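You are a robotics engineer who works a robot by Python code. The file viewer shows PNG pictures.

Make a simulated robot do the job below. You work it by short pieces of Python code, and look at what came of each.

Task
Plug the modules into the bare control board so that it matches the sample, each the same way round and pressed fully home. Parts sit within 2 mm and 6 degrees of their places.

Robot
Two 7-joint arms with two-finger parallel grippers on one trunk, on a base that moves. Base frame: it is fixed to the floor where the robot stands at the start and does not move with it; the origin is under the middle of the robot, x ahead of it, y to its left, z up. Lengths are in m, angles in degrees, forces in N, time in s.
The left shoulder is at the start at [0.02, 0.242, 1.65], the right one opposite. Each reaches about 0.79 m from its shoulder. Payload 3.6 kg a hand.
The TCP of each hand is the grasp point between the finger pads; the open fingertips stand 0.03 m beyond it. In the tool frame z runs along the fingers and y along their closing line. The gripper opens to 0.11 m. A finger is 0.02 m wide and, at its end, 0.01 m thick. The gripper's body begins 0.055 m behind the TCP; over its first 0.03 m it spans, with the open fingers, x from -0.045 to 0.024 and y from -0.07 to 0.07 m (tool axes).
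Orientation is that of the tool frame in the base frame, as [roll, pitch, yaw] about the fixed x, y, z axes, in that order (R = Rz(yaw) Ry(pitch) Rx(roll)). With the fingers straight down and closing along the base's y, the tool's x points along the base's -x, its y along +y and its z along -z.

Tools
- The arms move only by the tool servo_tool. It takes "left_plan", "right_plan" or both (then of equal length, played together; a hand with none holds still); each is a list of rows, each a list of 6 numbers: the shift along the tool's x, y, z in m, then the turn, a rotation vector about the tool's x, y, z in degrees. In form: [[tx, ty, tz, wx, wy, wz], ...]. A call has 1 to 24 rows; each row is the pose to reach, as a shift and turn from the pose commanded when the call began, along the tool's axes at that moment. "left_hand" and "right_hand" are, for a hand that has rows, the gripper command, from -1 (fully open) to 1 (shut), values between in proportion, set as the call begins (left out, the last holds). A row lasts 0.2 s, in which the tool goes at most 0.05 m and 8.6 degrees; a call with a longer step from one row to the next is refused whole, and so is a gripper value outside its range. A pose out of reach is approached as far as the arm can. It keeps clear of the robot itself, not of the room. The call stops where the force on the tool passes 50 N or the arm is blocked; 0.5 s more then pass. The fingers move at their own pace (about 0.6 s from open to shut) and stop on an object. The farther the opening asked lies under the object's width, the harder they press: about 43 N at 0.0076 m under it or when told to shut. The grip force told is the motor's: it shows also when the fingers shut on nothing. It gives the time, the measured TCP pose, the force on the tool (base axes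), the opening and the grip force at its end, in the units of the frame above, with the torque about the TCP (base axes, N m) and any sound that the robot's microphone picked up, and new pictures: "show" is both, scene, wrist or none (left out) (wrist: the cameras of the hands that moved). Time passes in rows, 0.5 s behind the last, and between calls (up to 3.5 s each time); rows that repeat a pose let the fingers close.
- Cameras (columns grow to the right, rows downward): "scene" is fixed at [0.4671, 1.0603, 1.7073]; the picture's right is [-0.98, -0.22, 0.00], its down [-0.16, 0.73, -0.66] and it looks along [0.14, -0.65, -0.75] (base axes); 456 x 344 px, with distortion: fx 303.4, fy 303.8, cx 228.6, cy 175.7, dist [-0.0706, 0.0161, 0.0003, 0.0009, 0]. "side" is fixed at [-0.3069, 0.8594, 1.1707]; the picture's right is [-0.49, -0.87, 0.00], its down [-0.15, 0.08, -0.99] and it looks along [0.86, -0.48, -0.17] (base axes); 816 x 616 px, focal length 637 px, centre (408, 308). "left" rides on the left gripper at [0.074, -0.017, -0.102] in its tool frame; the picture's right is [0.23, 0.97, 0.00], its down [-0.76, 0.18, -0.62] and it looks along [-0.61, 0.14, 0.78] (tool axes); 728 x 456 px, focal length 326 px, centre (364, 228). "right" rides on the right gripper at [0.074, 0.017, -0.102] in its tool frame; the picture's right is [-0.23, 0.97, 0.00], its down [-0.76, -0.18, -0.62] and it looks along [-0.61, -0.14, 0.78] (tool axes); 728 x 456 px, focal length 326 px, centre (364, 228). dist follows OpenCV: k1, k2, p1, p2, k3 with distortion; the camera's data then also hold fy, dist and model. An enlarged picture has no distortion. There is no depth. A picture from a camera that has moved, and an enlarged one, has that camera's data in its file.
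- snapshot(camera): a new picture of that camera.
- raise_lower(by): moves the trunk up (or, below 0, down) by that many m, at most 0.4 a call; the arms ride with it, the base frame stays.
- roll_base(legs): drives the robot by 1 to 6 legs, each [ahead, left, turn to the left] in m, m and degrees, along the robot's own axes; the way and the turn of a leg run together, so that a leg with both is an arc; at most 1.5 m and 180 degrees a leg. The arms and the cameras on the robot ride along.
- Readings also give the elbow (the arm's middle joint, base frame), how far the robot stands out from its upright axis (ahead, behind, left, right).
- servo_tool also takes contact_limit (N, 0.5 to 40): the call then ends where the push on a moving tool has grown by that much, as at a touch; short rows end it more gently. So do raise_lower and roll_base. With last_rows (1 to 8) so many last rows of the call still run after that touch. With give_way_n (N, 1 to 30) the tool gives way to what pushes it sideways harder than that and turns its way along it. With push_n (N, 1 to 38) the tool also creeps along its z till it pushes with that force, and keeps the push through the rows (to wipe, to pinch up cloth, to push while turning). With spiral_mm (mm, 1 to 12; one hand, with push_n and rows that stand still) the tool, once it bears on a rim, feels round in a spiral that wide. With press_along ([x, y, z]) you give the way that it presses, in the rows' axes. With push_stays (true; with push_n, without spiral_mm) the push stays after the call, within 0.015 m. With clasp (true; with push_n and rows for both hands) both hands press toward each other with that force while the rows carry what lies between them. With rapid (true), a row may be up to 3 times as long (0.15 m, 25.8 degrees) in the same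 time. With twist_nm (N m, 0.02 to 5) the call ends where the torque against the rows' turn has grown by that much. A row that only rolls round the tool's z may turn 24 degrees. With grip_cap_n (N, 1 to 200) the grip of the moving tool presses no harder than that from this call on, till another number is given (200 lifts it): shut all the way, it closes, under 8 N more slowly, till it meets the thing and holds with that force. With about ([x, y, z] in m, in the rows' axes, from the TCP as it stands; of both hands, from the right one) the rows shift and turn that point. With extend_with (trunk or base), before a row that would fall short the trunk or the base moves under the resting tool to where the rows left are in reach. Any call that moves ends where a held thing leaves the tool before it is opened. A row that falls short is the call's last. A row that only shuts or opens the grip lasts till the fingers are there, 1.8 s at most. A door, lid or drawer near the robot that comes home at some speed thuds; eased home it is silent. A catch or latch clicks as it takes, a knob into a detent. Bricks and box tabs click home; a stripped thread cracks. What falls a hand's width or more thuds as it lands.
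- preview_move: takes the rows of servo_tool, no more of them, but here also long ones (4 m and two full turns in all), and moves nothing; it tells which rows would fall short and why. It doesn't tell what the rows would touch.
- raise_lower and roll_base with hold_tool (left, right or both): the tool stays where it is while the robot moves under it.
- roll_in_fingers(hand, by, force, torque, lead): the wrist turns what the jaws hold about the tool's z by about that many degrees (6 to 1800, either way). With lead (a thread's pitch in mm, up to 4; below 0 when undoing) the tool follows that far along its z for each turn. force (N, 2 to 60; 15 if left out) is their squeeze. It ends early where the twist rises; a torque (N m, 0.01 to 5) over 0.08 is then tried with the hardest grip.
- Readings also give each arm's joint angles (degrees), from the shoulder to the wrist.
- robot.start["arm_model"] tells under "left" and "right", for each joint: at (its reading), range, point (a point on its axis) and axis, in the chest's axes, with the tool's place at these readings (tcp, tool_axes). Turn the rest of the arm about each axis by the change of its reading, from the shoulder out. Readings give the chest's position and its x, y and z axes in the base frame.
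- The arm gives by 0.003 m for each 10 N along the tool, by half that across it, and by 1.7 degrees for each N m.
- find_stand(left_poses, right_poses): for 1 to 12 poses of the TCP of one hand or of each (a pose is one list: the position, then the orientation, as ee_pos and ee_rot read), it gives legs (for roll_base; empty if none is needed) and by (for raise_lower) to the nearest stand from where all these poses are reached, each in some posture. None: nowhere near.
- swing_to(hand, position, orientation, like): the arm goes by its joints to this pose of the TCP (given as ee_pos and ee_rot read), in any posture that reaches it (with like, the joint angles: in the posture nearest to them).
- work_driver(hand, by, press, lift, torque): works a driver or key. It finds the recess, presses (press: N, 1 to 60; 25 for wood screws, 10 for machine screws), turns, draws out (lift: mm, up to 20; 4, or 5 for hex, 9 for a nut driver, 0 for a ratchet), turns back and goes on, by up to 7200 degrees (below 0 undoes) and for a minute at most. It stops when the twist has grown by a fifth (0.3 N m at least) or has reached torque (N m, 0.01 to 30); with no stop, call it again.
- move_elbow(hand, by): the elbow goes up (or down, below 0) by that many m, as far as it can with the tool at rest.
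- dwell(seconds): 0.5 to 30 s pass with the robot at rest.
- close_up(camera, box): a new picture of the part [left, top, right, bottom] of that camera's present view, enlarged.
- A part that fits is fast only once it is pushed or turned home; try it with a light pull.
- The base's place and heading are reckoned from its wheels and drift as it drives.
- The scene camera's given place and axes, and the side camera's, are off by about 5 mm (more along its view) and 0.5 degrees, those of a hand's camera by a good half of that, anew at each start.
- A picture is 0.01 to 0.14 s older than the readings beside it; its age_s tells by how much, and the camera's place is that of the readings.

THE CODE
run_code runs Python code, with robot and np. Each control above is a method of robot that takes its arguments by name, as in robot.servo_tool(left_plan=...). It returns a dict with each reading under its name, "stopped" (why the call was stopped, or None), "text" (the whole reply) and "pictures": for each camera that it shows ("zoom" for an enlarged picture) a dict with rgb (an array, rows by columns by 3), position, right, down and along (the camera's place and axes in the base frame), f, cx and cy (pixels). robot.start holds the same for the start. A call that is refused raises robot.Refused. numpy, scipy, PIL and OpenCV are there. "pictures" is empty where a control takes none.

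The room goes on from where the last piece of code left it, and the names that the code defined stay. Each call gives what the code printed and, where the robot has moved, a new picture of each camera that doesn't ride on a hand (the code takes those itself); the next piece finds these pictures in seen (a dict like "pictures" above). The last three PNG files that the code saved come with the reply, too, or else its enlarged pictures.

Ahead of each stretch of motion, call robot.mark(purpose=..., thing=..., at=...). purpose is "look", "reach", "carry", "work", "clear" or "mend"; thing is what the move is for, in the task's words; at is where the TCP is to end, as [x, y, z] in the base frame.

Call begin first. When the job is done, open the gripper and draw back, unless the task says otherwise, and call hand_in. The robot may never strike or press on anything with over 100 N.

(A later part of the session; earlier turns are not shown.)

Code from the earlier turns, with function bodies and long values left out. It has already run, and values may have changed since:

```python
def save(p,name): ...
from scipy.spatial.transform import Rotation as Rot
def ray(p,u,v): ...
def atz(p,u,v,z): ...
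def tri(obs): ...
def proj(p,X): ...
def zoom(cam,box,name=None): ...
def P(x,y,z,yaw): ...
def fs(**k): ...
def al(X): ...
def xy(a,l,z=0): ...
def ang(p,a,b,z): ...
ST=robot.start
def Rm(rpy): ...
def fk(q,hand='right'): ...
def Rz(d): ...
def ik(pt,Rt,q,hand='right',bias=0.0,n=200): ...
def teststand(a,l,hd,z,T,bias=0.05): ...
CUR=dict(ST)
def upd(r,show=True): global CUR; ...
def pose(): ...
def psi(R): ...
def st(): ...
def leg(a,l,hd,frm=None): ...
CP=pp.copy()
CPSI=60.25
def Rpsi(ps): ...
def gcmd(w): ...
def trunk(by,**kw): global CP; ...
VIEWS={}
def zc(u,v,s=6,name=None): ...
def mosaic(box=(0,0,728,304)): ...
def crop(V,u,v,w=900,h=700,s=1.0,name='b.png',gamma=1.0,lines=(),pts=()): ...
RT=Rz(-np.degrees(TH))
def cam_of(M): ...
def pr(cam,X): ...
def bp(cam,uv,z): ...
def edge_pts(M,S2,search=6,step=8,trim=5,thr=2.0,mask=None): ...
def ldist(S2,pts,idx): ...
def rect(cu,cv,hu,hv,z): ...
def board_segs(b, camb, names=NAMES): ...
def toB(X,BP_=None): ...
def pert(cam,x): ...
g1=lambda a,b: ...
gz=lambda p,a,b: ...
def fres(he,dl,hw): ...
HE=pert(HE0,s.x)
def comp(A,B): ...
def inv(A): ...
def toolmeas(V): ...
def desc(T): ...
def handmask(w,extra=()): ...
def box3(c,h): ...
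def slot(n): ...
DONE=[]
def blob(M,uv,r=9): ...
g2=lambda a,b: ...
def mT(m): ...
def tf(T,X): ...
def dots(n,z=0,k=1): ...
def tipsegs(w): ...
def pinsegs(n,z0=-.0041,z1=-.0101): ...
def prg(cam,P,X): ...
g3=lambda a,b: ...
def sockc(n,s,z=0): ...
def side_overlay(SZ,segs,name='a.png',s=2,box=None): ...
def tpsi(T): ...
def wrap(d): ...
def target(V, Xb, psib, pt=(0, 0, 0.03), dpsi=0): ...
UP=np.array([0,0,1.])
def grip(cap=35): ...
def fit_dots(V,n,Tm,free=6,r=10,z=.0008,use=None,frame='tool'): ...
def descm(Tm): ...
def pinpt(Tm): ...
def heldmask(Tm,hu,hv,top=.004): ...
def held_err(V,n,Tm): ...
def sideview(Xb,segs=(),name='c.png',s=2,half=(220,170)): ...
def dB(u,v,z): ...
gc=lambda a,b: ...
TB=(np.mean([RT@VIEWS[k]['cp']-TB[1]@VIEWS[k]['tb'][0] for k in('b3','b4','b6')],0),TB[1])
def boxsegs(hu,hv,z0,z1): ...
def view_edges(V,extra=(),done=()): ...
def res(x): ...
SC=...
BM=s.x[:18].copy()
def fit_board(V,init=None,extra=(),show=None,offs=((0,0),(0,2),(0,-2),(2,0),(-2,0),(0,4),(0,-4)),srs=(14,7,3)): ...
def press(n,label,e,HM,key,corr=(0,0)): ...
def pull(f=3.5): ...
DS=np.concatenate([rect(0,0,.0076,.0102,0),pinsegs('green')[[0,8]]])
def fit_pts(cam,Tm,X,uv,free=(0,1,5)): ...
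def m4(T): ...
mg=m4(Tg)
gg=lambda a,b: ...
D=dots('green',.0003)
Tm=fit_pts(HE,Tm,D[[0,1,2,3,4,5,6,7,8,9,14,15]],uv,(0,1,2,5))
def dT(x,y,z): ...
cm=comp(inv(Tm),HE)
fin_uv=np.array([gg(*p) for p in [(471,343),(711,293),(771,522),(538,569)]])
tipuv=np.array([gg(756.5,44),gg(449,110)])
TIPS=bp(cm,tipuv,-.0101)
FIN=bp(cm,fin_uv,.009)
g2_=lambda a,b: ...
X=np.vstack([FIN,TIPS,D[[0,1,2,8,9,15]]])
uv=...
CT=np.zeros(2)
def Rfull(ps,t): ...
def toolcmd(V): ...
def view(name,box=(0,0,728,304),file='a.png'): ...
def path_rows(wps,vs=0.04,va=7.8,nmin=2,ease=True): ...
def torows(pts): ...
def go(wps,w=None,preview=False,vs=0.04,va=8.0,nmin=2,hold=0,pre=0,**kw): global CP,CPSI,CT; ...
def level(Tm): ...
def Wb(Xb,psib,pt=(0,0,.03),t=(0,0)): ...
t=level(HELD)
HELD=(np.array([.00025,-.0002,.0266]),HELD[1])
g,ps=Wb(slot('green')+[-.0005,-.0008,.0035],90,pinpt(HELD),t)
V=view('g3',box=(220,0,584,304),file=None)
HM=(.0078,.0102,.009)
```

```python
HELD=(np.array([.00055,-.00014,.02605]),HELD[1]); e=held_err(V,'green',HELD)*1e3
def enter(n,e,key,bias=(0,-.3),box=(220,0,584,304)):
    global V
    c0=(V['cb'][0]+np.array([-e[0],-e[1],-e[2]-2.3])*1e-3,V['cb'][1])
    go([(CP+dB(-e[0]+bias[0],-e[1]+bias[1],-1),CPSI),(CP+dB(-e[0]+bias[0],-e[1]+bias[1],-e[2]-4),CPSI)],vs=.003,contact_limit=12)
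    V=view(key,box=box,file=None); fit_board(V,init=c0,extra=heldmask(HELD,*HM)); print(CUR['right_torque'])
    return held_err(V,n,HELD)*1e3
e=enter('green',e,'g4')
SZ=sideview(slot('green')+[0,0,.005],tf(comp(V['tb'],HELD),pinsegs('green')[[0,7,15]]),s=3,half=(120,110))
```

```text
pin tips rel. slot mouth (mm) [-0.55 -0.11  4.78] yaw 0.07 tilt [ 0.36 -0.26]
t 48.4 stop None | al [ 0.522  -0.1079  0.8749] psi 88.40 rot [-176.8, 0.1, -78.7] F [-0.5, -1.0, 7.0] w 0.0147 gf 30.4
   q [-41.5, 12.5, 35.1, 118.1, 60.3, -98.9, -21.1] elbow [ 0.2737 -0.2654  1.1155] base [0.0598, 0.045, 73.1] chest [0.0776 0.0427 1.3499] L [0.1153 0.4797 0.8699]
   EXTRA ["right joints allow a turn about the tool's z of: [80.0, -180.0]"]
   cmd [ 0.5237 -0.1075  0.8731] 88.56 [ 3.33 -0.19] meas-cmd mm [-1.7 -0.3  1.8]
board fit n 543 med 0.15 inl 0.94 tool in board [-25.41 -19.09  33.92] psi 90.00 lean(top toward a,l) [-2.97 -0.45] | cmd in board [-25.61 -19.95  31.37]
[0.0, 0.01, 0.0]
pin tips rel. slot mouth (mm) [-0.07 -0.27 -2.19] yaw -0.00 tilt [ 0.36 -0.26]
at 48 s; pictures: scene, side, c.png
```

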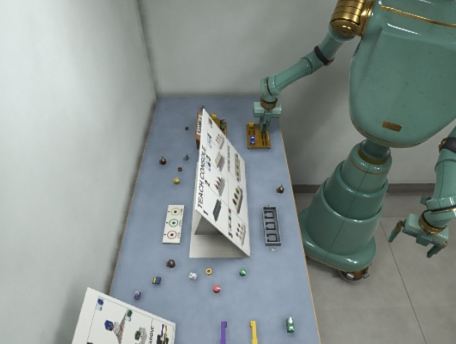

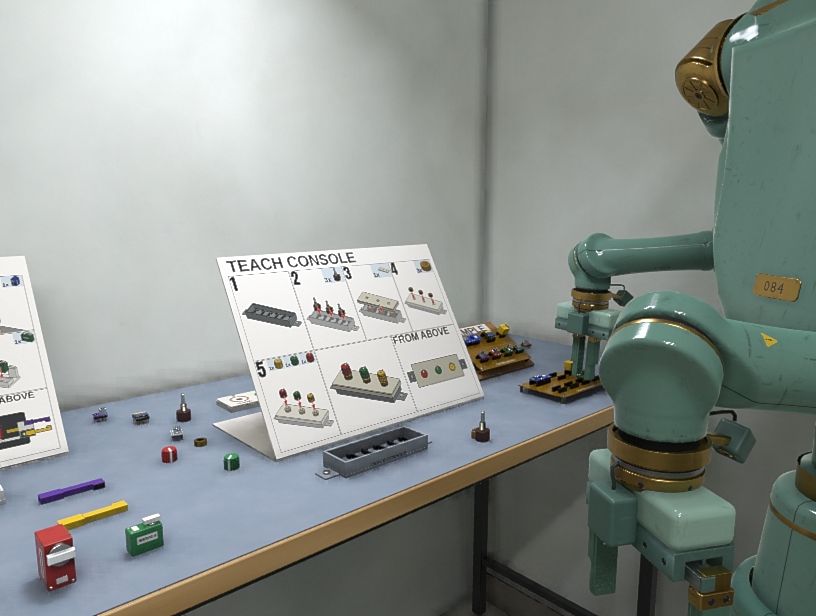

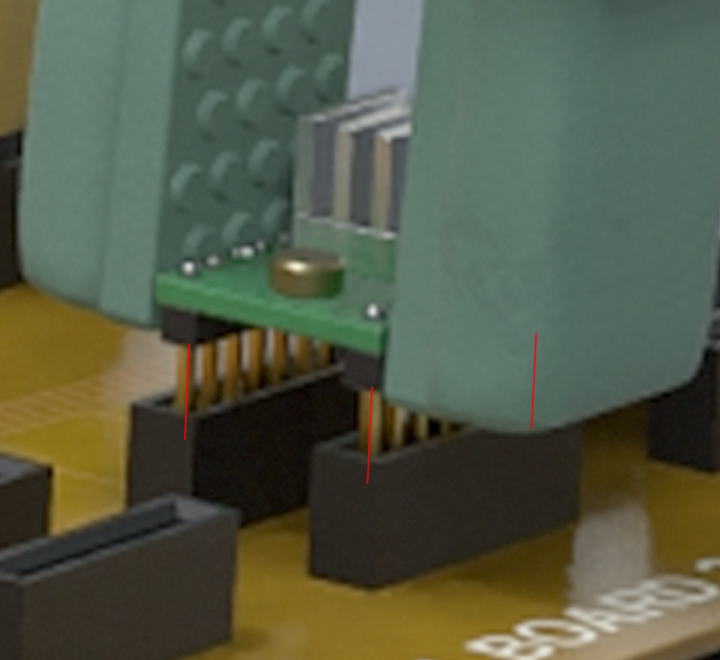

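```python
r=press('green','green driver module',e,HM,'g5')
c0=(V['cb'][0]+[0,0,-.0038],V['cb'][1])
V=view('g5',box=(220,0,584,304),file=None); fit_board(V,init=c0,extra=heldmask(HELD,*HM)); held_err(V,'green',HELD)
def seat(n,flip=0): return (slot(n)+[0,0,.0041],Rz(flip))
crop(V,2170,1080,500,460,2,'b.png',.7,pts=pr(HE,tf(HELD,np.vstack([FIN,D]))),lines=pr(V['cb'],tf(seat('green'),rect(0,0,.0077,.0102,0))))
SZ=sideview(slot('green')+[0,0,.005],tf(seat('green'),rect(0,0,.0077,.0102,0)),s=4,half=(120,110))
```

```text
t 49.7 stop None | al [ 0.523  -0.1069  0.8727] psi 88.50 rot [-176.8, 0.2, -78.6] F [-1.2, -0.8, 23.9] w 0.0147 gf 31.2
   q [-41.3, 12.5, 34.8, 117.2, 59.8, -98.1, -21.6] elbow [ 0.2777 -0.2662  1.1174] base [0.0598, 0.045, 73.1] chest [0.0761 0.0445 1.3497] L [0.115  0.4794 0.8708]
   EXTRA ["right joints allow a turn about the tool's z of: [80.0, -190.0]", 'heard: snap']
   cmd [ 0.5237 -0.1075  0.8635] 88.56 [ 3.33 -0.19] meas-cmd mm [-0.7  0.6  9.2]
[-0.08, 0.12, -0.04]
board fit n 558 med 0.15 inl 0.94 tool in board [-25.45 -19.15  30.97] psi 90.01 lean(top toward a,l) [-3.03 -0.41] | cmd in board [-25.61 -19.95  21.8 ]
pin tips rel. slot mouth (mm) [-0.07 -0.36 -5.14] yaw 0.01 tilt [ 0.3  -0.22]
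b.png origin (1920, 850) scale 2
at 50 s; pictures: scene, side, b.png, c.png
```

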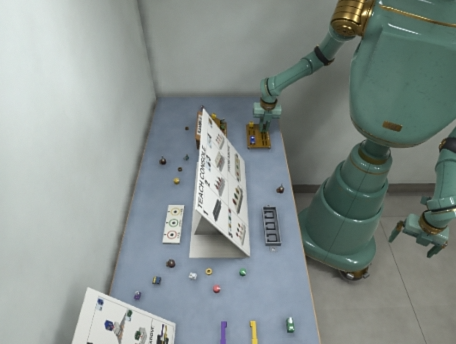

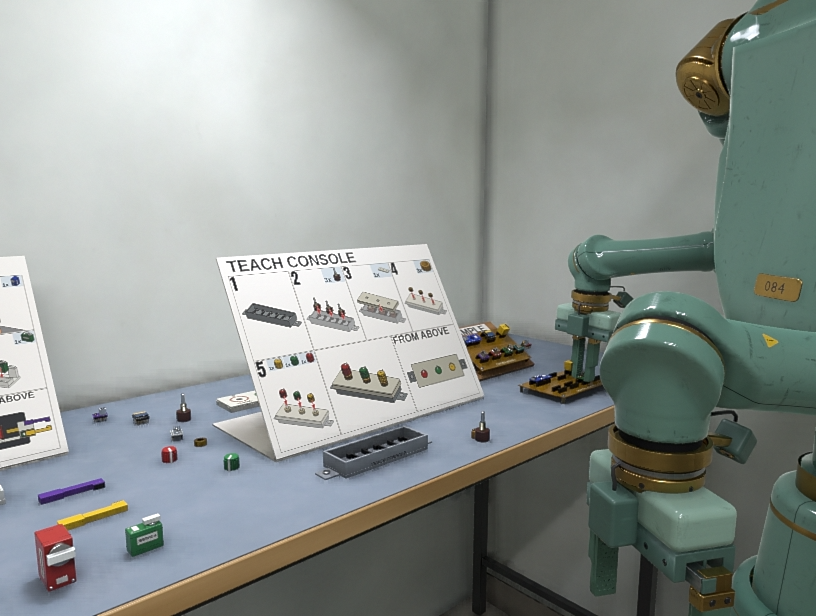

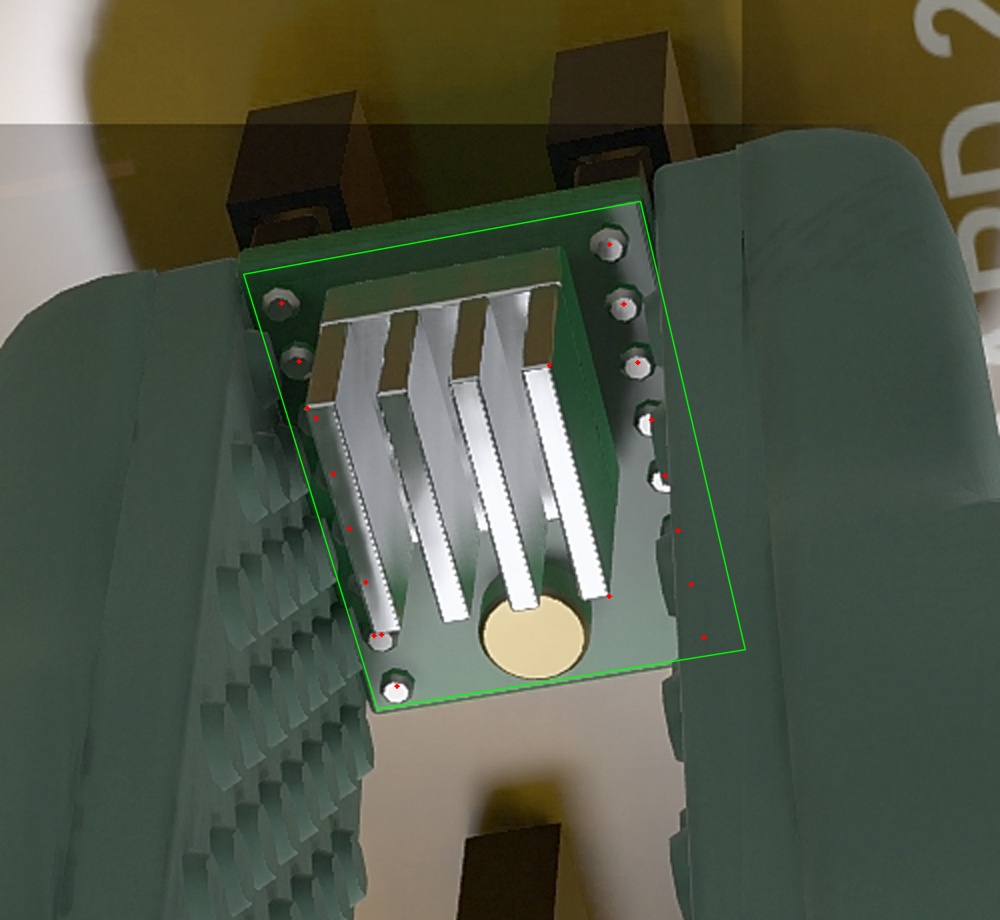

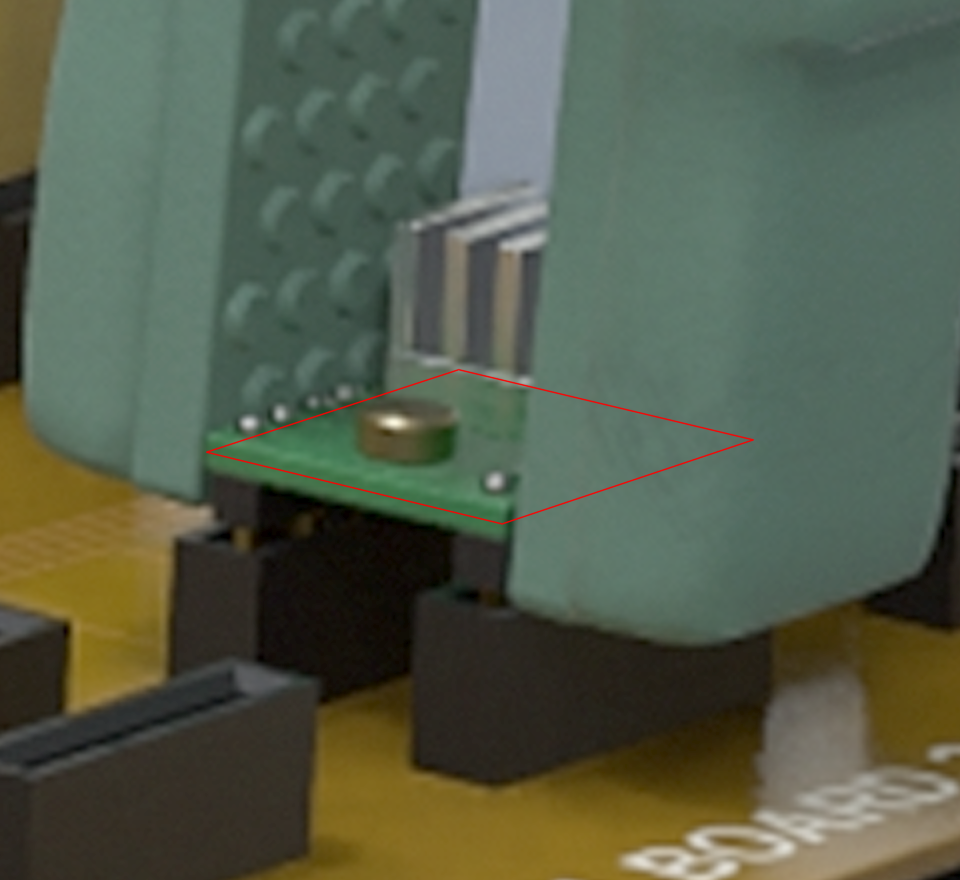

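```python
go([(CP+dB(0,0,8.8),CPSI)],vs=.006)
g,ps=Wb(slot('green')+[-.0003,-.0005,.0025],90)
robot.mark(purpose='work',thing='green driver module',at=g.tolist())
go([(g,ps,(0,0))],w=.026,pre=1)
V=view('g6',box=(220,0,584,304),file=None); fit_board(V,extra=heldmask(HELD,*HM))
crop(V,2170,1080,500,460,2,'b.png',.7,pts=pr(V['cb'],tf(seat('green'),np.vstack([FIN,D]))))
SZ=sideview(slot('green')+[0,0,.005],tf(seat('green'),rect(0,0,.0077,.0102,0)),s=4,half=(120,110))
```

```text
t 50.5 stop None | al [ 0.5232 -0.107   0.8727] psi 88.40 rot [-176.9, 0.0, -78.7] F [0.5, 2.3, 0.5] w 0.0147 gf 30.6
   q [-41.5, 12.6, 34.8, 117.6, 60.1, -98.3, -21.3] elbow [ 0.2777 -0.2662  1.1174] base [0.0598, 0.0451, 73.1] chest [0.0792 0.0439 1.3493] L [0.1164 0.4776 0.8707]
   EXTRA ["right joints allow a turn about the tool's z of: [80.0, -180.0]"]
   cmd [ 0.5237 -0.1075  0.8723] 88.56 [ 3.33 -0.19] meas-cmd mm [-0.5  0.5  0.4]
t 51.6 stop None | al [ 0.5243 -0.1081  0.8738] psi 88.50 rot [-179.8, 0.1, -78.6] F [0.6, 0.6, 0.2] w 0.0258 gf 0.0
   q [-40.5, 13.7, 35.6, 116.3, 64.2, -101.9, -20.4] elbow [ 0.286  -0.2644  1.1122] base [0.0598, 0.045, 73.1] chest [0.0789 0.0426 1.3495] L [0.1167 0.4774 0.8709]
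   EXTRA ["right joints allow a turn about the tool's z of: [100.0, -180.0]"]
   cmd [ 0.5251 -0.1072  0.8742] 88.56 [0. 0.] meas-cmd mm [-0.8 -0.9 -0.4]
board fit n 621 med 0.16 inl 0.94 tool in board [-23.76 -19.58  32.87] psi 89.94 lean(top toward a,l) [-0.21 -0.53] | cmd in board [-24.22 -19.62  32.5 ]
b.png origin (1920, 850) scale 2
at 52 s; pictures: scene, side, b.png, c.png
```

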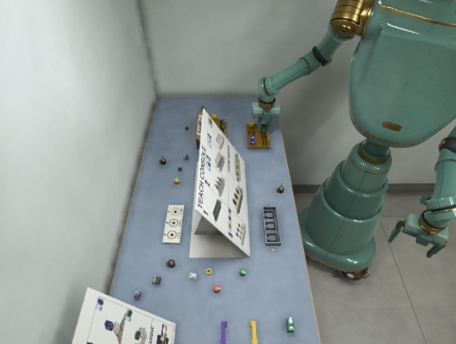

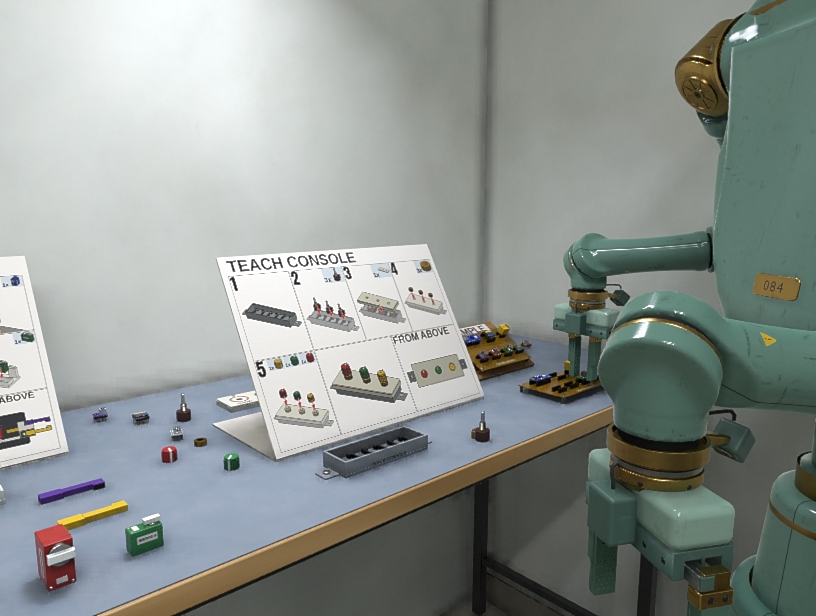

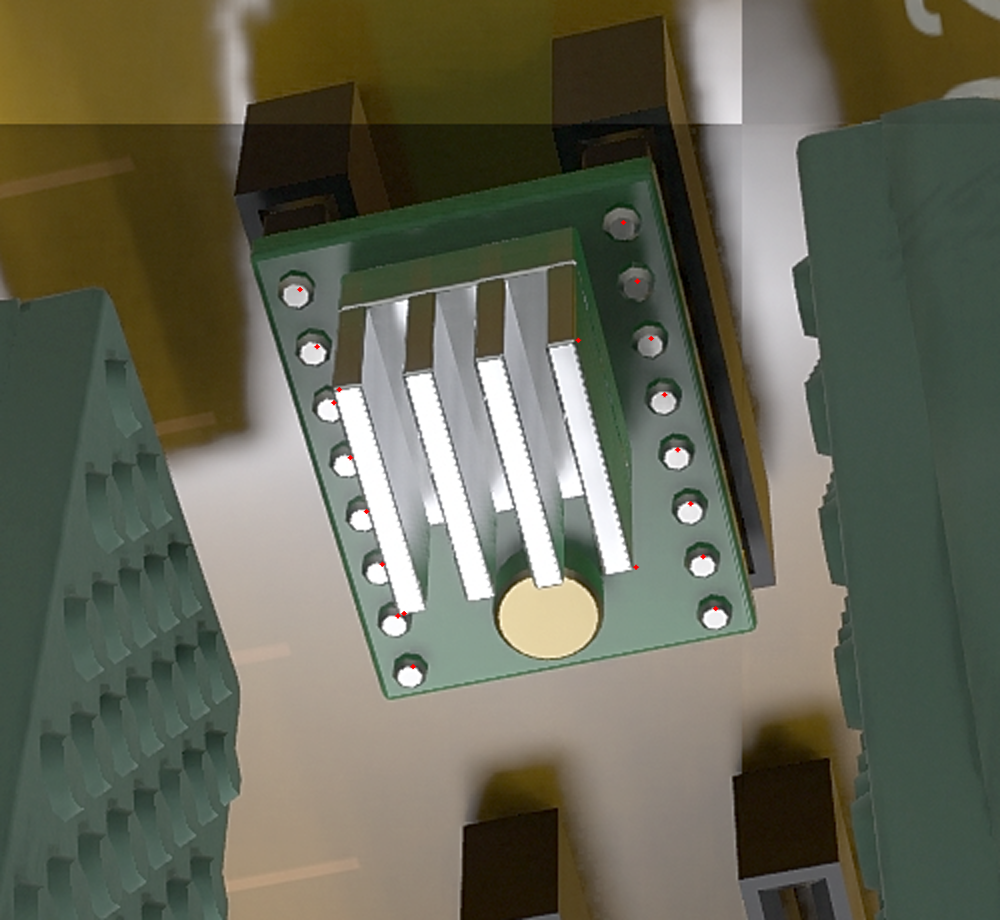

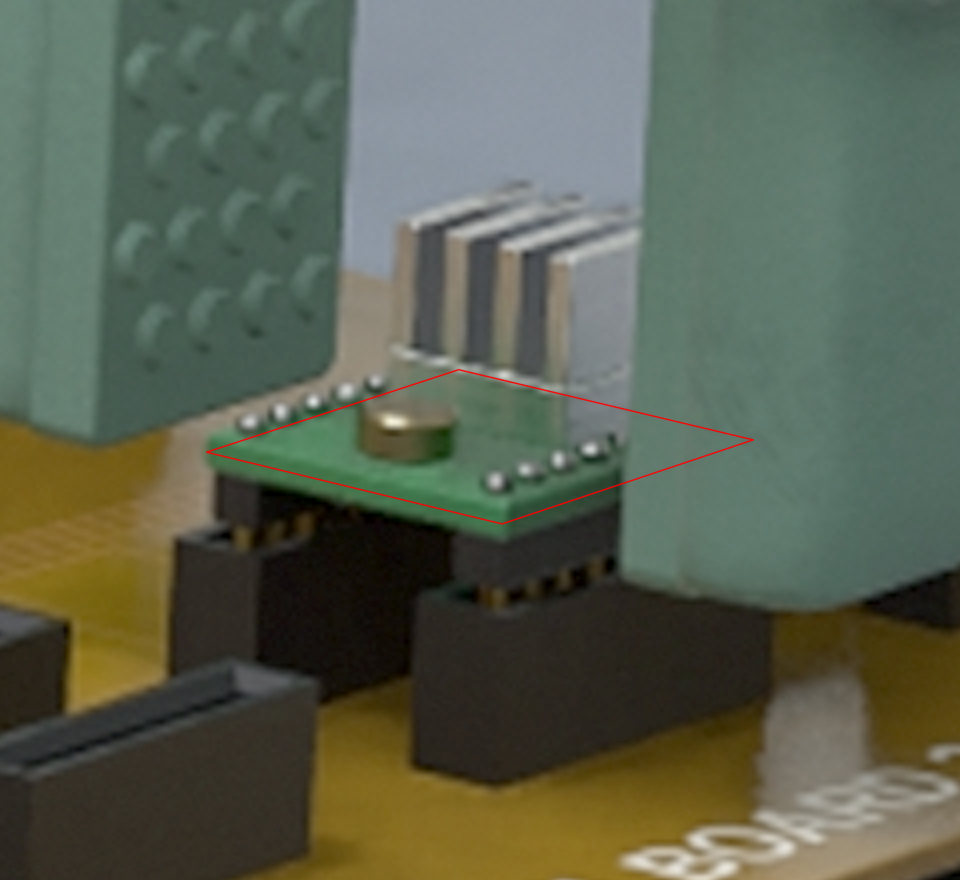

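```python
grip()
r=go([(CP+dB(0,0,-9.5),CPSI)],vs=.0025,contact_limit=32); print(CUR['right_torque'])
c0=(V['cb'][0]+[0,0,-.0008],V['cb'][1])
V=view('g7',box=(220,0,584,304),file=None); fit_board(V,init=c0,extra=heldmask(HELD,*HM))
SZ=sideview(slot('green')+[0,0,.005],tf(seat('green'),rect(0,0,.0077,.0102,0)),s=4,half=(120,110))
SZ=sideview(slot('blue')+[0,0,.003],tf(seat('blue'),rect(0,0,.0091,.0219,0)),s=4,half=(140,90),name='b.png')
```

```text
t 52.8 stop None | al [ 0.5243 -0.108   0.8742] psi 88.60 rot [179.9, 0.1, -78.5] F [-1.9, -1.6, 0.6] w 0.0147 gf 30.1
   q [-40.4, 14.1, 35.5, 116.1, 64.7, -102.3, -20.2] elbow [ 0.2847 -0.268   1.1151] base [0.0598, 0.045, 73.1] chest [0.0784 0.0427 1.3495] L [0.1164 0.4775 0.8708]
   EXTRA ['right_mean force: [-0.59, 0.07, 0.18]', "right joints allow a turn about the tool's z of: [100.0, -180.0]"]
   cmd [ 0.5251 -0.1072  0.8742] 88.56 [0. 0.] meas-cmd mm [-0.8 -0.8 -0. ]
t 54.0 stop None | al [ 0.5247 -0.1083  0.872 ] psi 88.60 rot [-180.0, 0.0, -78.5] F [-1.9, -2.2, 22.1] w 0.0149 gf 31.4
   q [-40.1, 14.1, 35.3, 115.5, 64.3, -101.8, -20.5] elbow [ 0.2868 -0.264   1.1118] base [0.0598, 0.045, 73.1] chest [0.0764 0.0443 1.3505] L [0.1151 0.479  0.8691]
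   EXTRA ["right joints allow a turn about the tool's z of: [100.0, -180.0]"]
   cmd [ 0.5251 -0.1072  0.8647] 88.56 [0. 0.] meas-cmd mm [-0.4 -1.1  7.3]
[-0.03, 0.07, -0.01]
board fit n 547 med 0.13 inl 0.95 tool in board [-23.94 -19.26  31.13] psi 90.05 lean(top toward a,l) [ 0.03 -0.4 ] | cmd in board [-24.22 -19.62  23.  ]
at 54 s; pictures: scene, side, c.png, b.png
```

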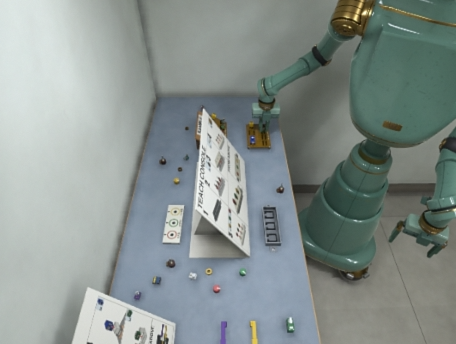

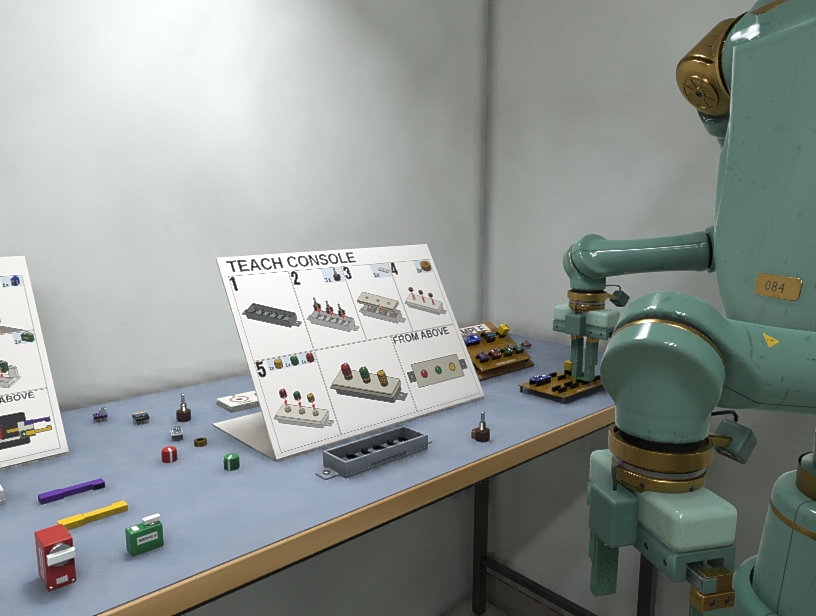

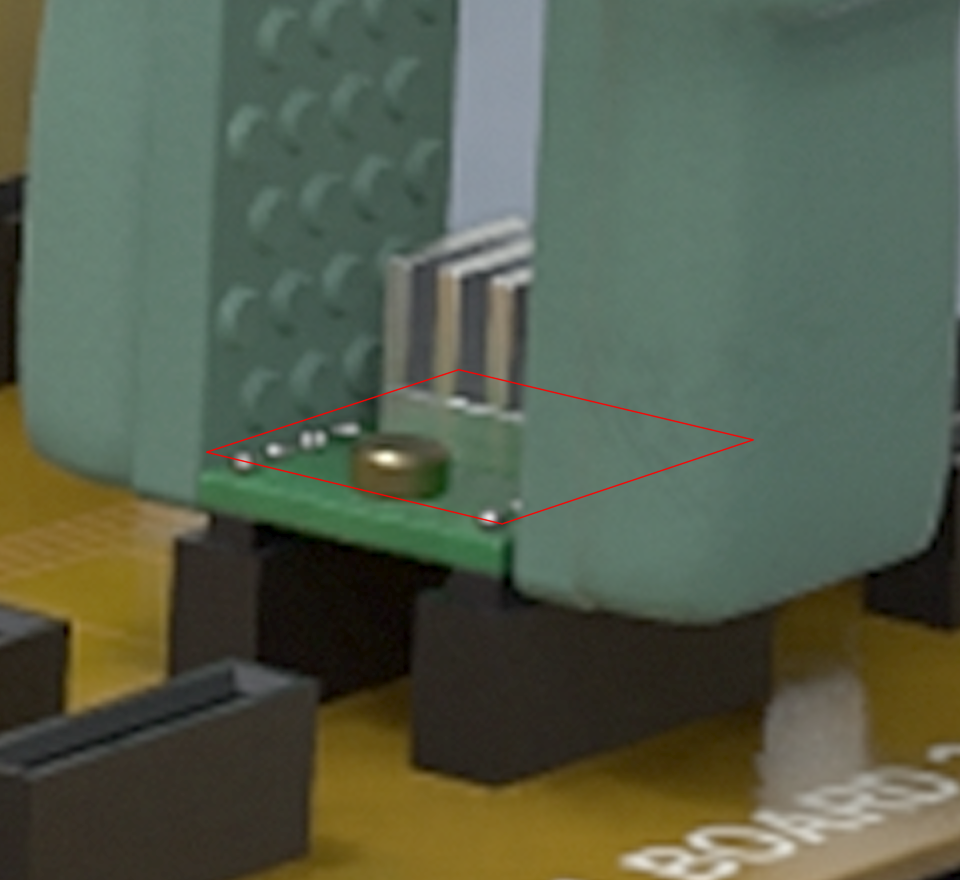

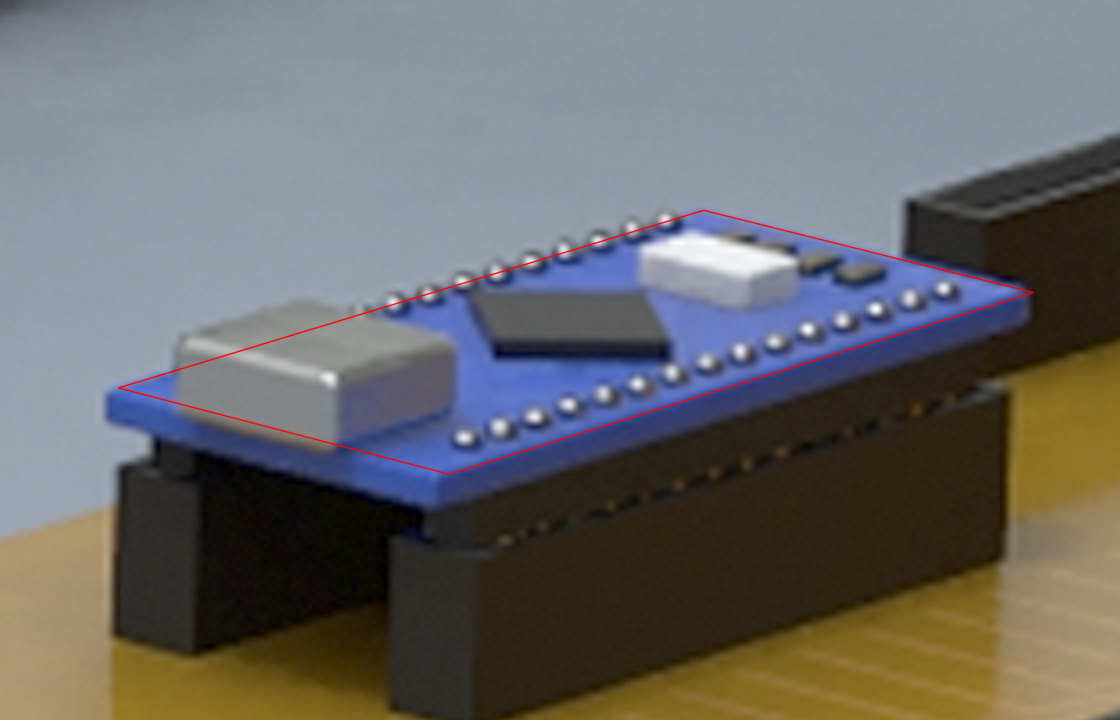

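```python
def pull(extra=1.3):
    z=V['tb'][0][2]+TB[0][2]+extra*1e-3; g=CP.copy(); g[2]=z
    return go([(g,CPSI)],vs=.005,hold=1)
pull()
V=view('g8',box=(220,0,584,304),file=None); fit_board(V,init=VIEWS['g7']['cb'],extra=heldmask(HELD,*HM))
SZ=sideview(slot('green')+[0,0,.005],tf(seat('green'),rect(0,0,.0077,.0102,0)),s=4,half=(120,110))
SZ=sideview(slot('yellow')+[0,0,.005],tf(seat('yellow'),rect(0,0,.00775,.0097,-.0016)),s=4,half=(100,100),name='b.png')
p=zoom('side',[465,335,535,375]); side_overlay(p,[],'a.png',2,(0,150,816,520))
```

```text
t 55.5 stop None | al [ 0.5241 -0.108   0.8726] psi 88.60 rot [179.8, 0.1, -78.5] F [-1.2, 0.6, -2.3] w 0.0147 gf 30.8
   q [-40.5, 14.3, 35.3, 116.0, 64.8, -102.2, -20.0] elbow [ 0.286  -0.2661  1.1157] base [0.0598, 0.045, 73.1] chest [0.0796 0.0442 1.3505] L [0.1169 0.4789 0.8705]
   EXTRA ["right joints allow a turn about the tool's z of: [100.0, -180.0]"]
   cmd [ 0.5251 -0.1072  0.8741] 88.56 [0. 0.] meas-cmd mm [-1.  -0.8 -1.5]
board fit n 551 med 0.14 inl 0.94 tool in board [-23.8  -19.24  31.93] psi 90.05 lean(top toward a,l) [ 0.28 -0.42] | cmd in board [-24.22 -19.62  32.43]
at 55 s; pictures: scene, side, c.png, b.png, a.png
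```

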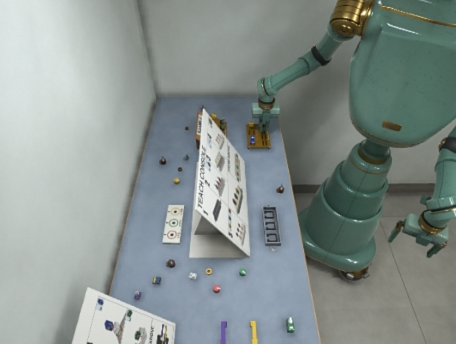

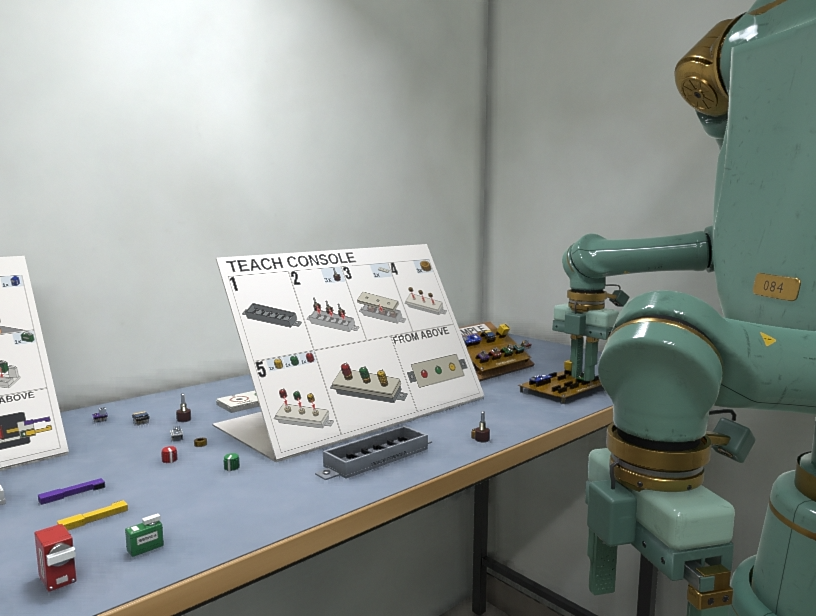

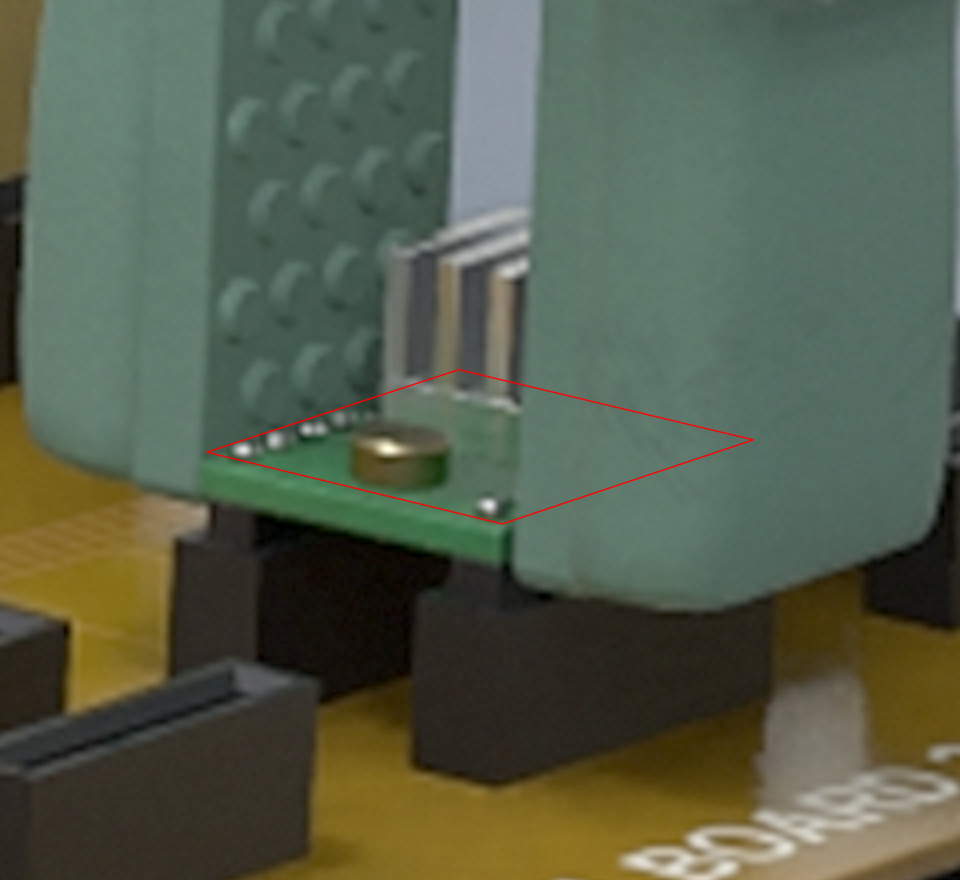

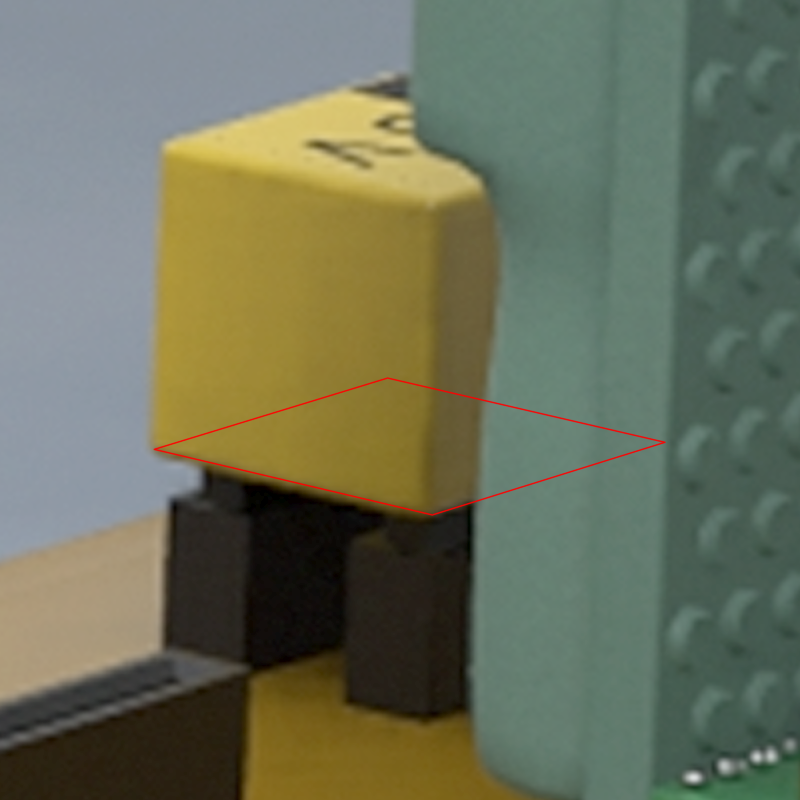

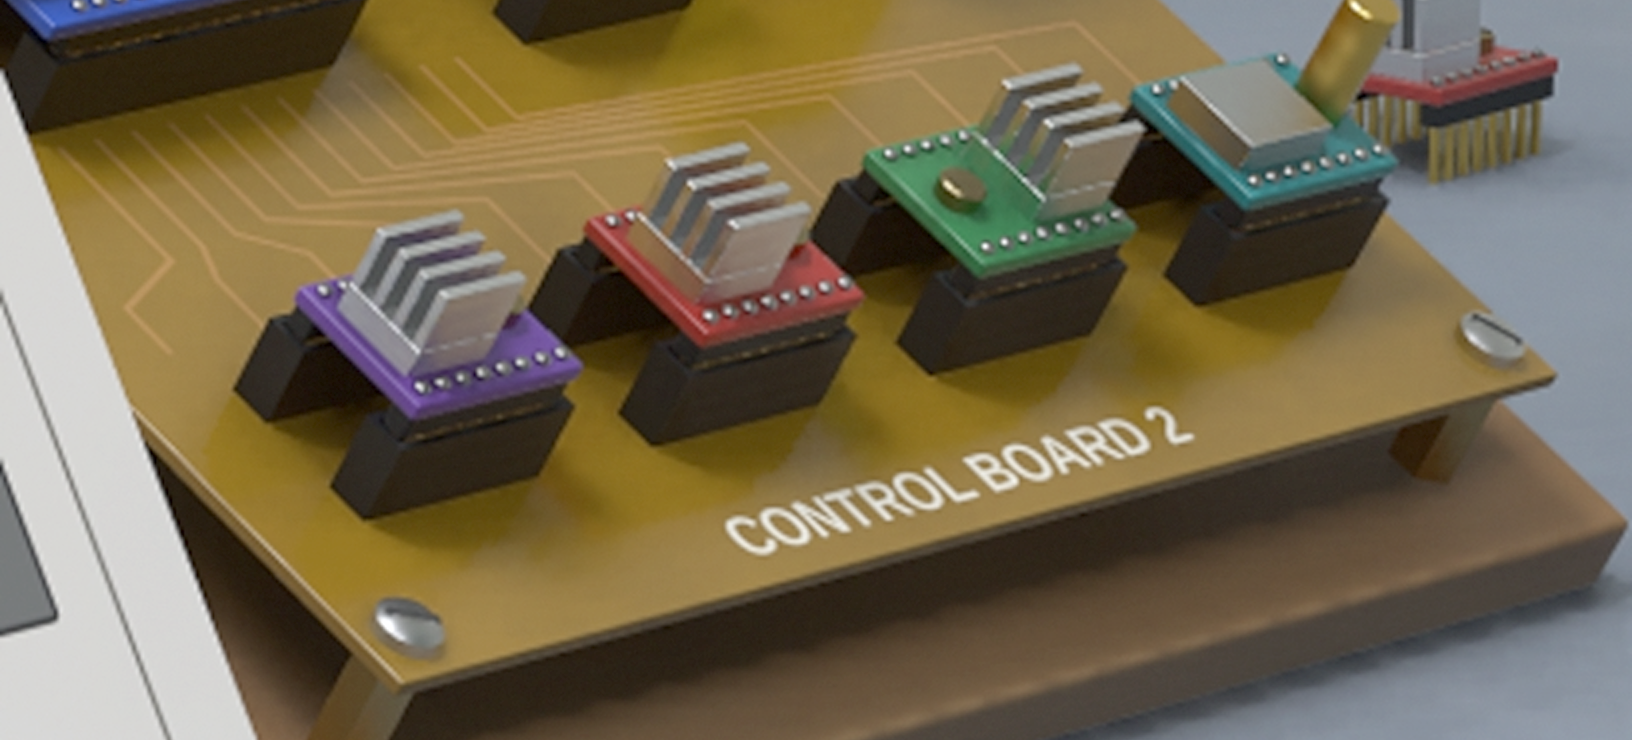

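```python
DONE.append('green')
def bpg(cam,P,uv,z):
    uv=np.asarray(uv,float); d=np.concatenate([(uv-[P['cx'],P['cy']])/P['f'],np.ones(uv.shape[:-1]+(1,))],-1)@cam[1].T
    return cam[0]+d*((z-cam[0][2])/d[...,2:3])
mr=np.array([.2526,-.2138,-.0116,-90-90.])   # module frame as for green: heat sink at -v
SZ=sideview(mr[:3],np.concatenate([tf(mT(mr),rect(0,0,.0077,.0102,0)),tf(mT(mr),pinsegs('red')[[0,8,15]])]),s=4,half=(100,80),name='a.png')
gr,psr=Wb([mr[0],mr[1],-.0116-.002],-90); gi,psi_=Wb(slot('red')+[0,0,.012],-90)
for dz in(.11,.14):
    go([(CP+.05*UP,CPSI-10),(gr+(dz+.03)*UP,psr),(gr+dz*UP,psr)],preview=True)
    go([(CP+.05*UP,CPSI-10),(gr+(dz+.03)*UP,psr),(gi+.03*UP,psi_),(gi-.012*UP,psi_)],preview=True)
print(al(gr))
```

```text
24 every row is in reach
33 every row is in reach
24 every row is in reach
33 every row is in reach
[ 0.797  -0.3083  0.8581]
at 55 s; pictures: scene, side, a.png
```

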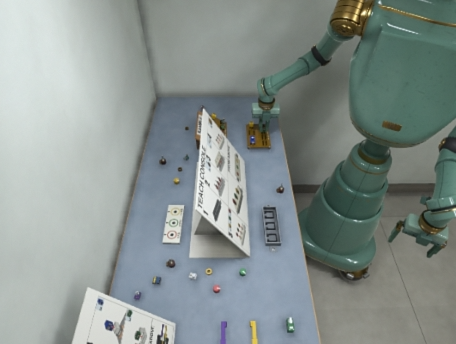

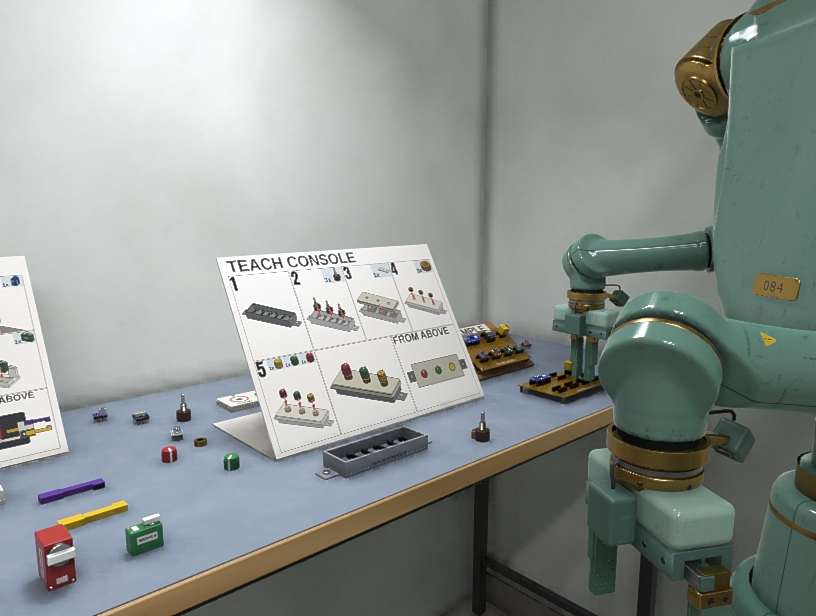

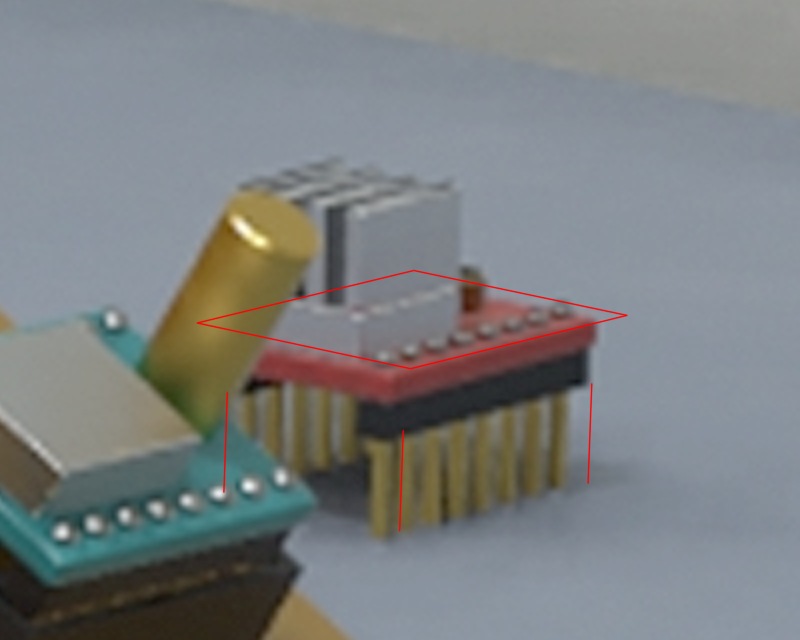

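```python
robot.mark(purpose='clear',thing='green driver module',at=(CP+.022*UP).tolist())
go([(CP+.022*UP,CPSI)],w=.032,pre=1,vs=.02)
robot.mark(purpose='reach',thing='red driver module',at=gr.tolist())
go([(CP+.03*UP,CPSI-8),(gr+.145*UP,psr+1)],va=8.3)
trunk(-.12)
V=view('r1',box=(120,60,604,288))
Tm=comp(inv(comp(inv(TB),toolcmd(V))),mT(mr)); print(descm(Tm))
c=pr(HE,Tm[0]); gg=crop(V,c[0],c[1],480,440,2.5,'b.png',.7,pts=pr(HE,tf(Tm,np.vstack([FIN,TIPS,D]))))
```

```text
t 57.5 stop None | al [ 0.5235 -0.1078  0.8968] psi 88.60 rot [179.9, 0.1, -78.5] F [-0.5, -1.1, 0.0] w 0.0317 gf 0.1
   q [-41.9, 15.1, 37.2, 120.1, 68.8, -106.7, -16.6] elbow [ 0.2895 -0.273   1.1217] base [0.0598, 0.045, 73.1] chest [0.0791 0.0444 1.3505] L [0.1165 0.479  0.8704]
   EXTRA ["right joints allow a turn about the tool's z of: [120.0, -170.0]"]
   cmd [ 0.5251 -0.1072  0.8961] 88.56 [0. 0.] meas-cmd mm [-1.6 -0.6  0.7]
t 62.5 stop None | al [ 0.7957 -0.3089  1.0038] psi -90.60 rot [179.9, 0.1, 102.3] F [0.6, 0.2, 0.3] w 0.0317 gf 0.0
   q [-22.9, 57.7, 63.4, 44.3, 81.6, -109.4, 116.3] elbow [ 0.5143 -0.2433  1.2164] base [0.0598, 0.045, 73.1] chest [0.0792 0.0443 1.3507] L [0.1166 0.479  0.8704]
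   EXTRA ["right joints allow a turn about the tool's z of: [60.0, -280.0]"]
   cmd [ 0.797  -0.3083  1.0031] -90.44 [0. 0.] meas-cmd mm [-1.3 -0.7  0.7]
t 64.5 stop None | al [ 0.7961 -0.3092  0.8834] psi -90.40 rot [179.9, 0.1, 102.5] F [-0.2, 1.1, 0.6] w 0.0317 gf 0.0
   q [-16.2, 55.2, 72.4, 45.0, 74.1, -113.9, 113.0] elbow [ 0.5194 -0.2159  1.0802] base [0.0598, 0.045, 73.1] chest [0.0911 0.0655 1.2305] L [0.117  0.4786 0.7515]
   cmd [ 0.797  -0.3083  0.8831] -90.44 meas-cmd mm [-0.9 -1.   0.3]
in tool [-0.  0. 53.] yaw -1.00 tilt [0. 0.]
b.png origin (1934, 715) scale 2.5
at 65 s; pictures: scene, side, a.png, b.png
```

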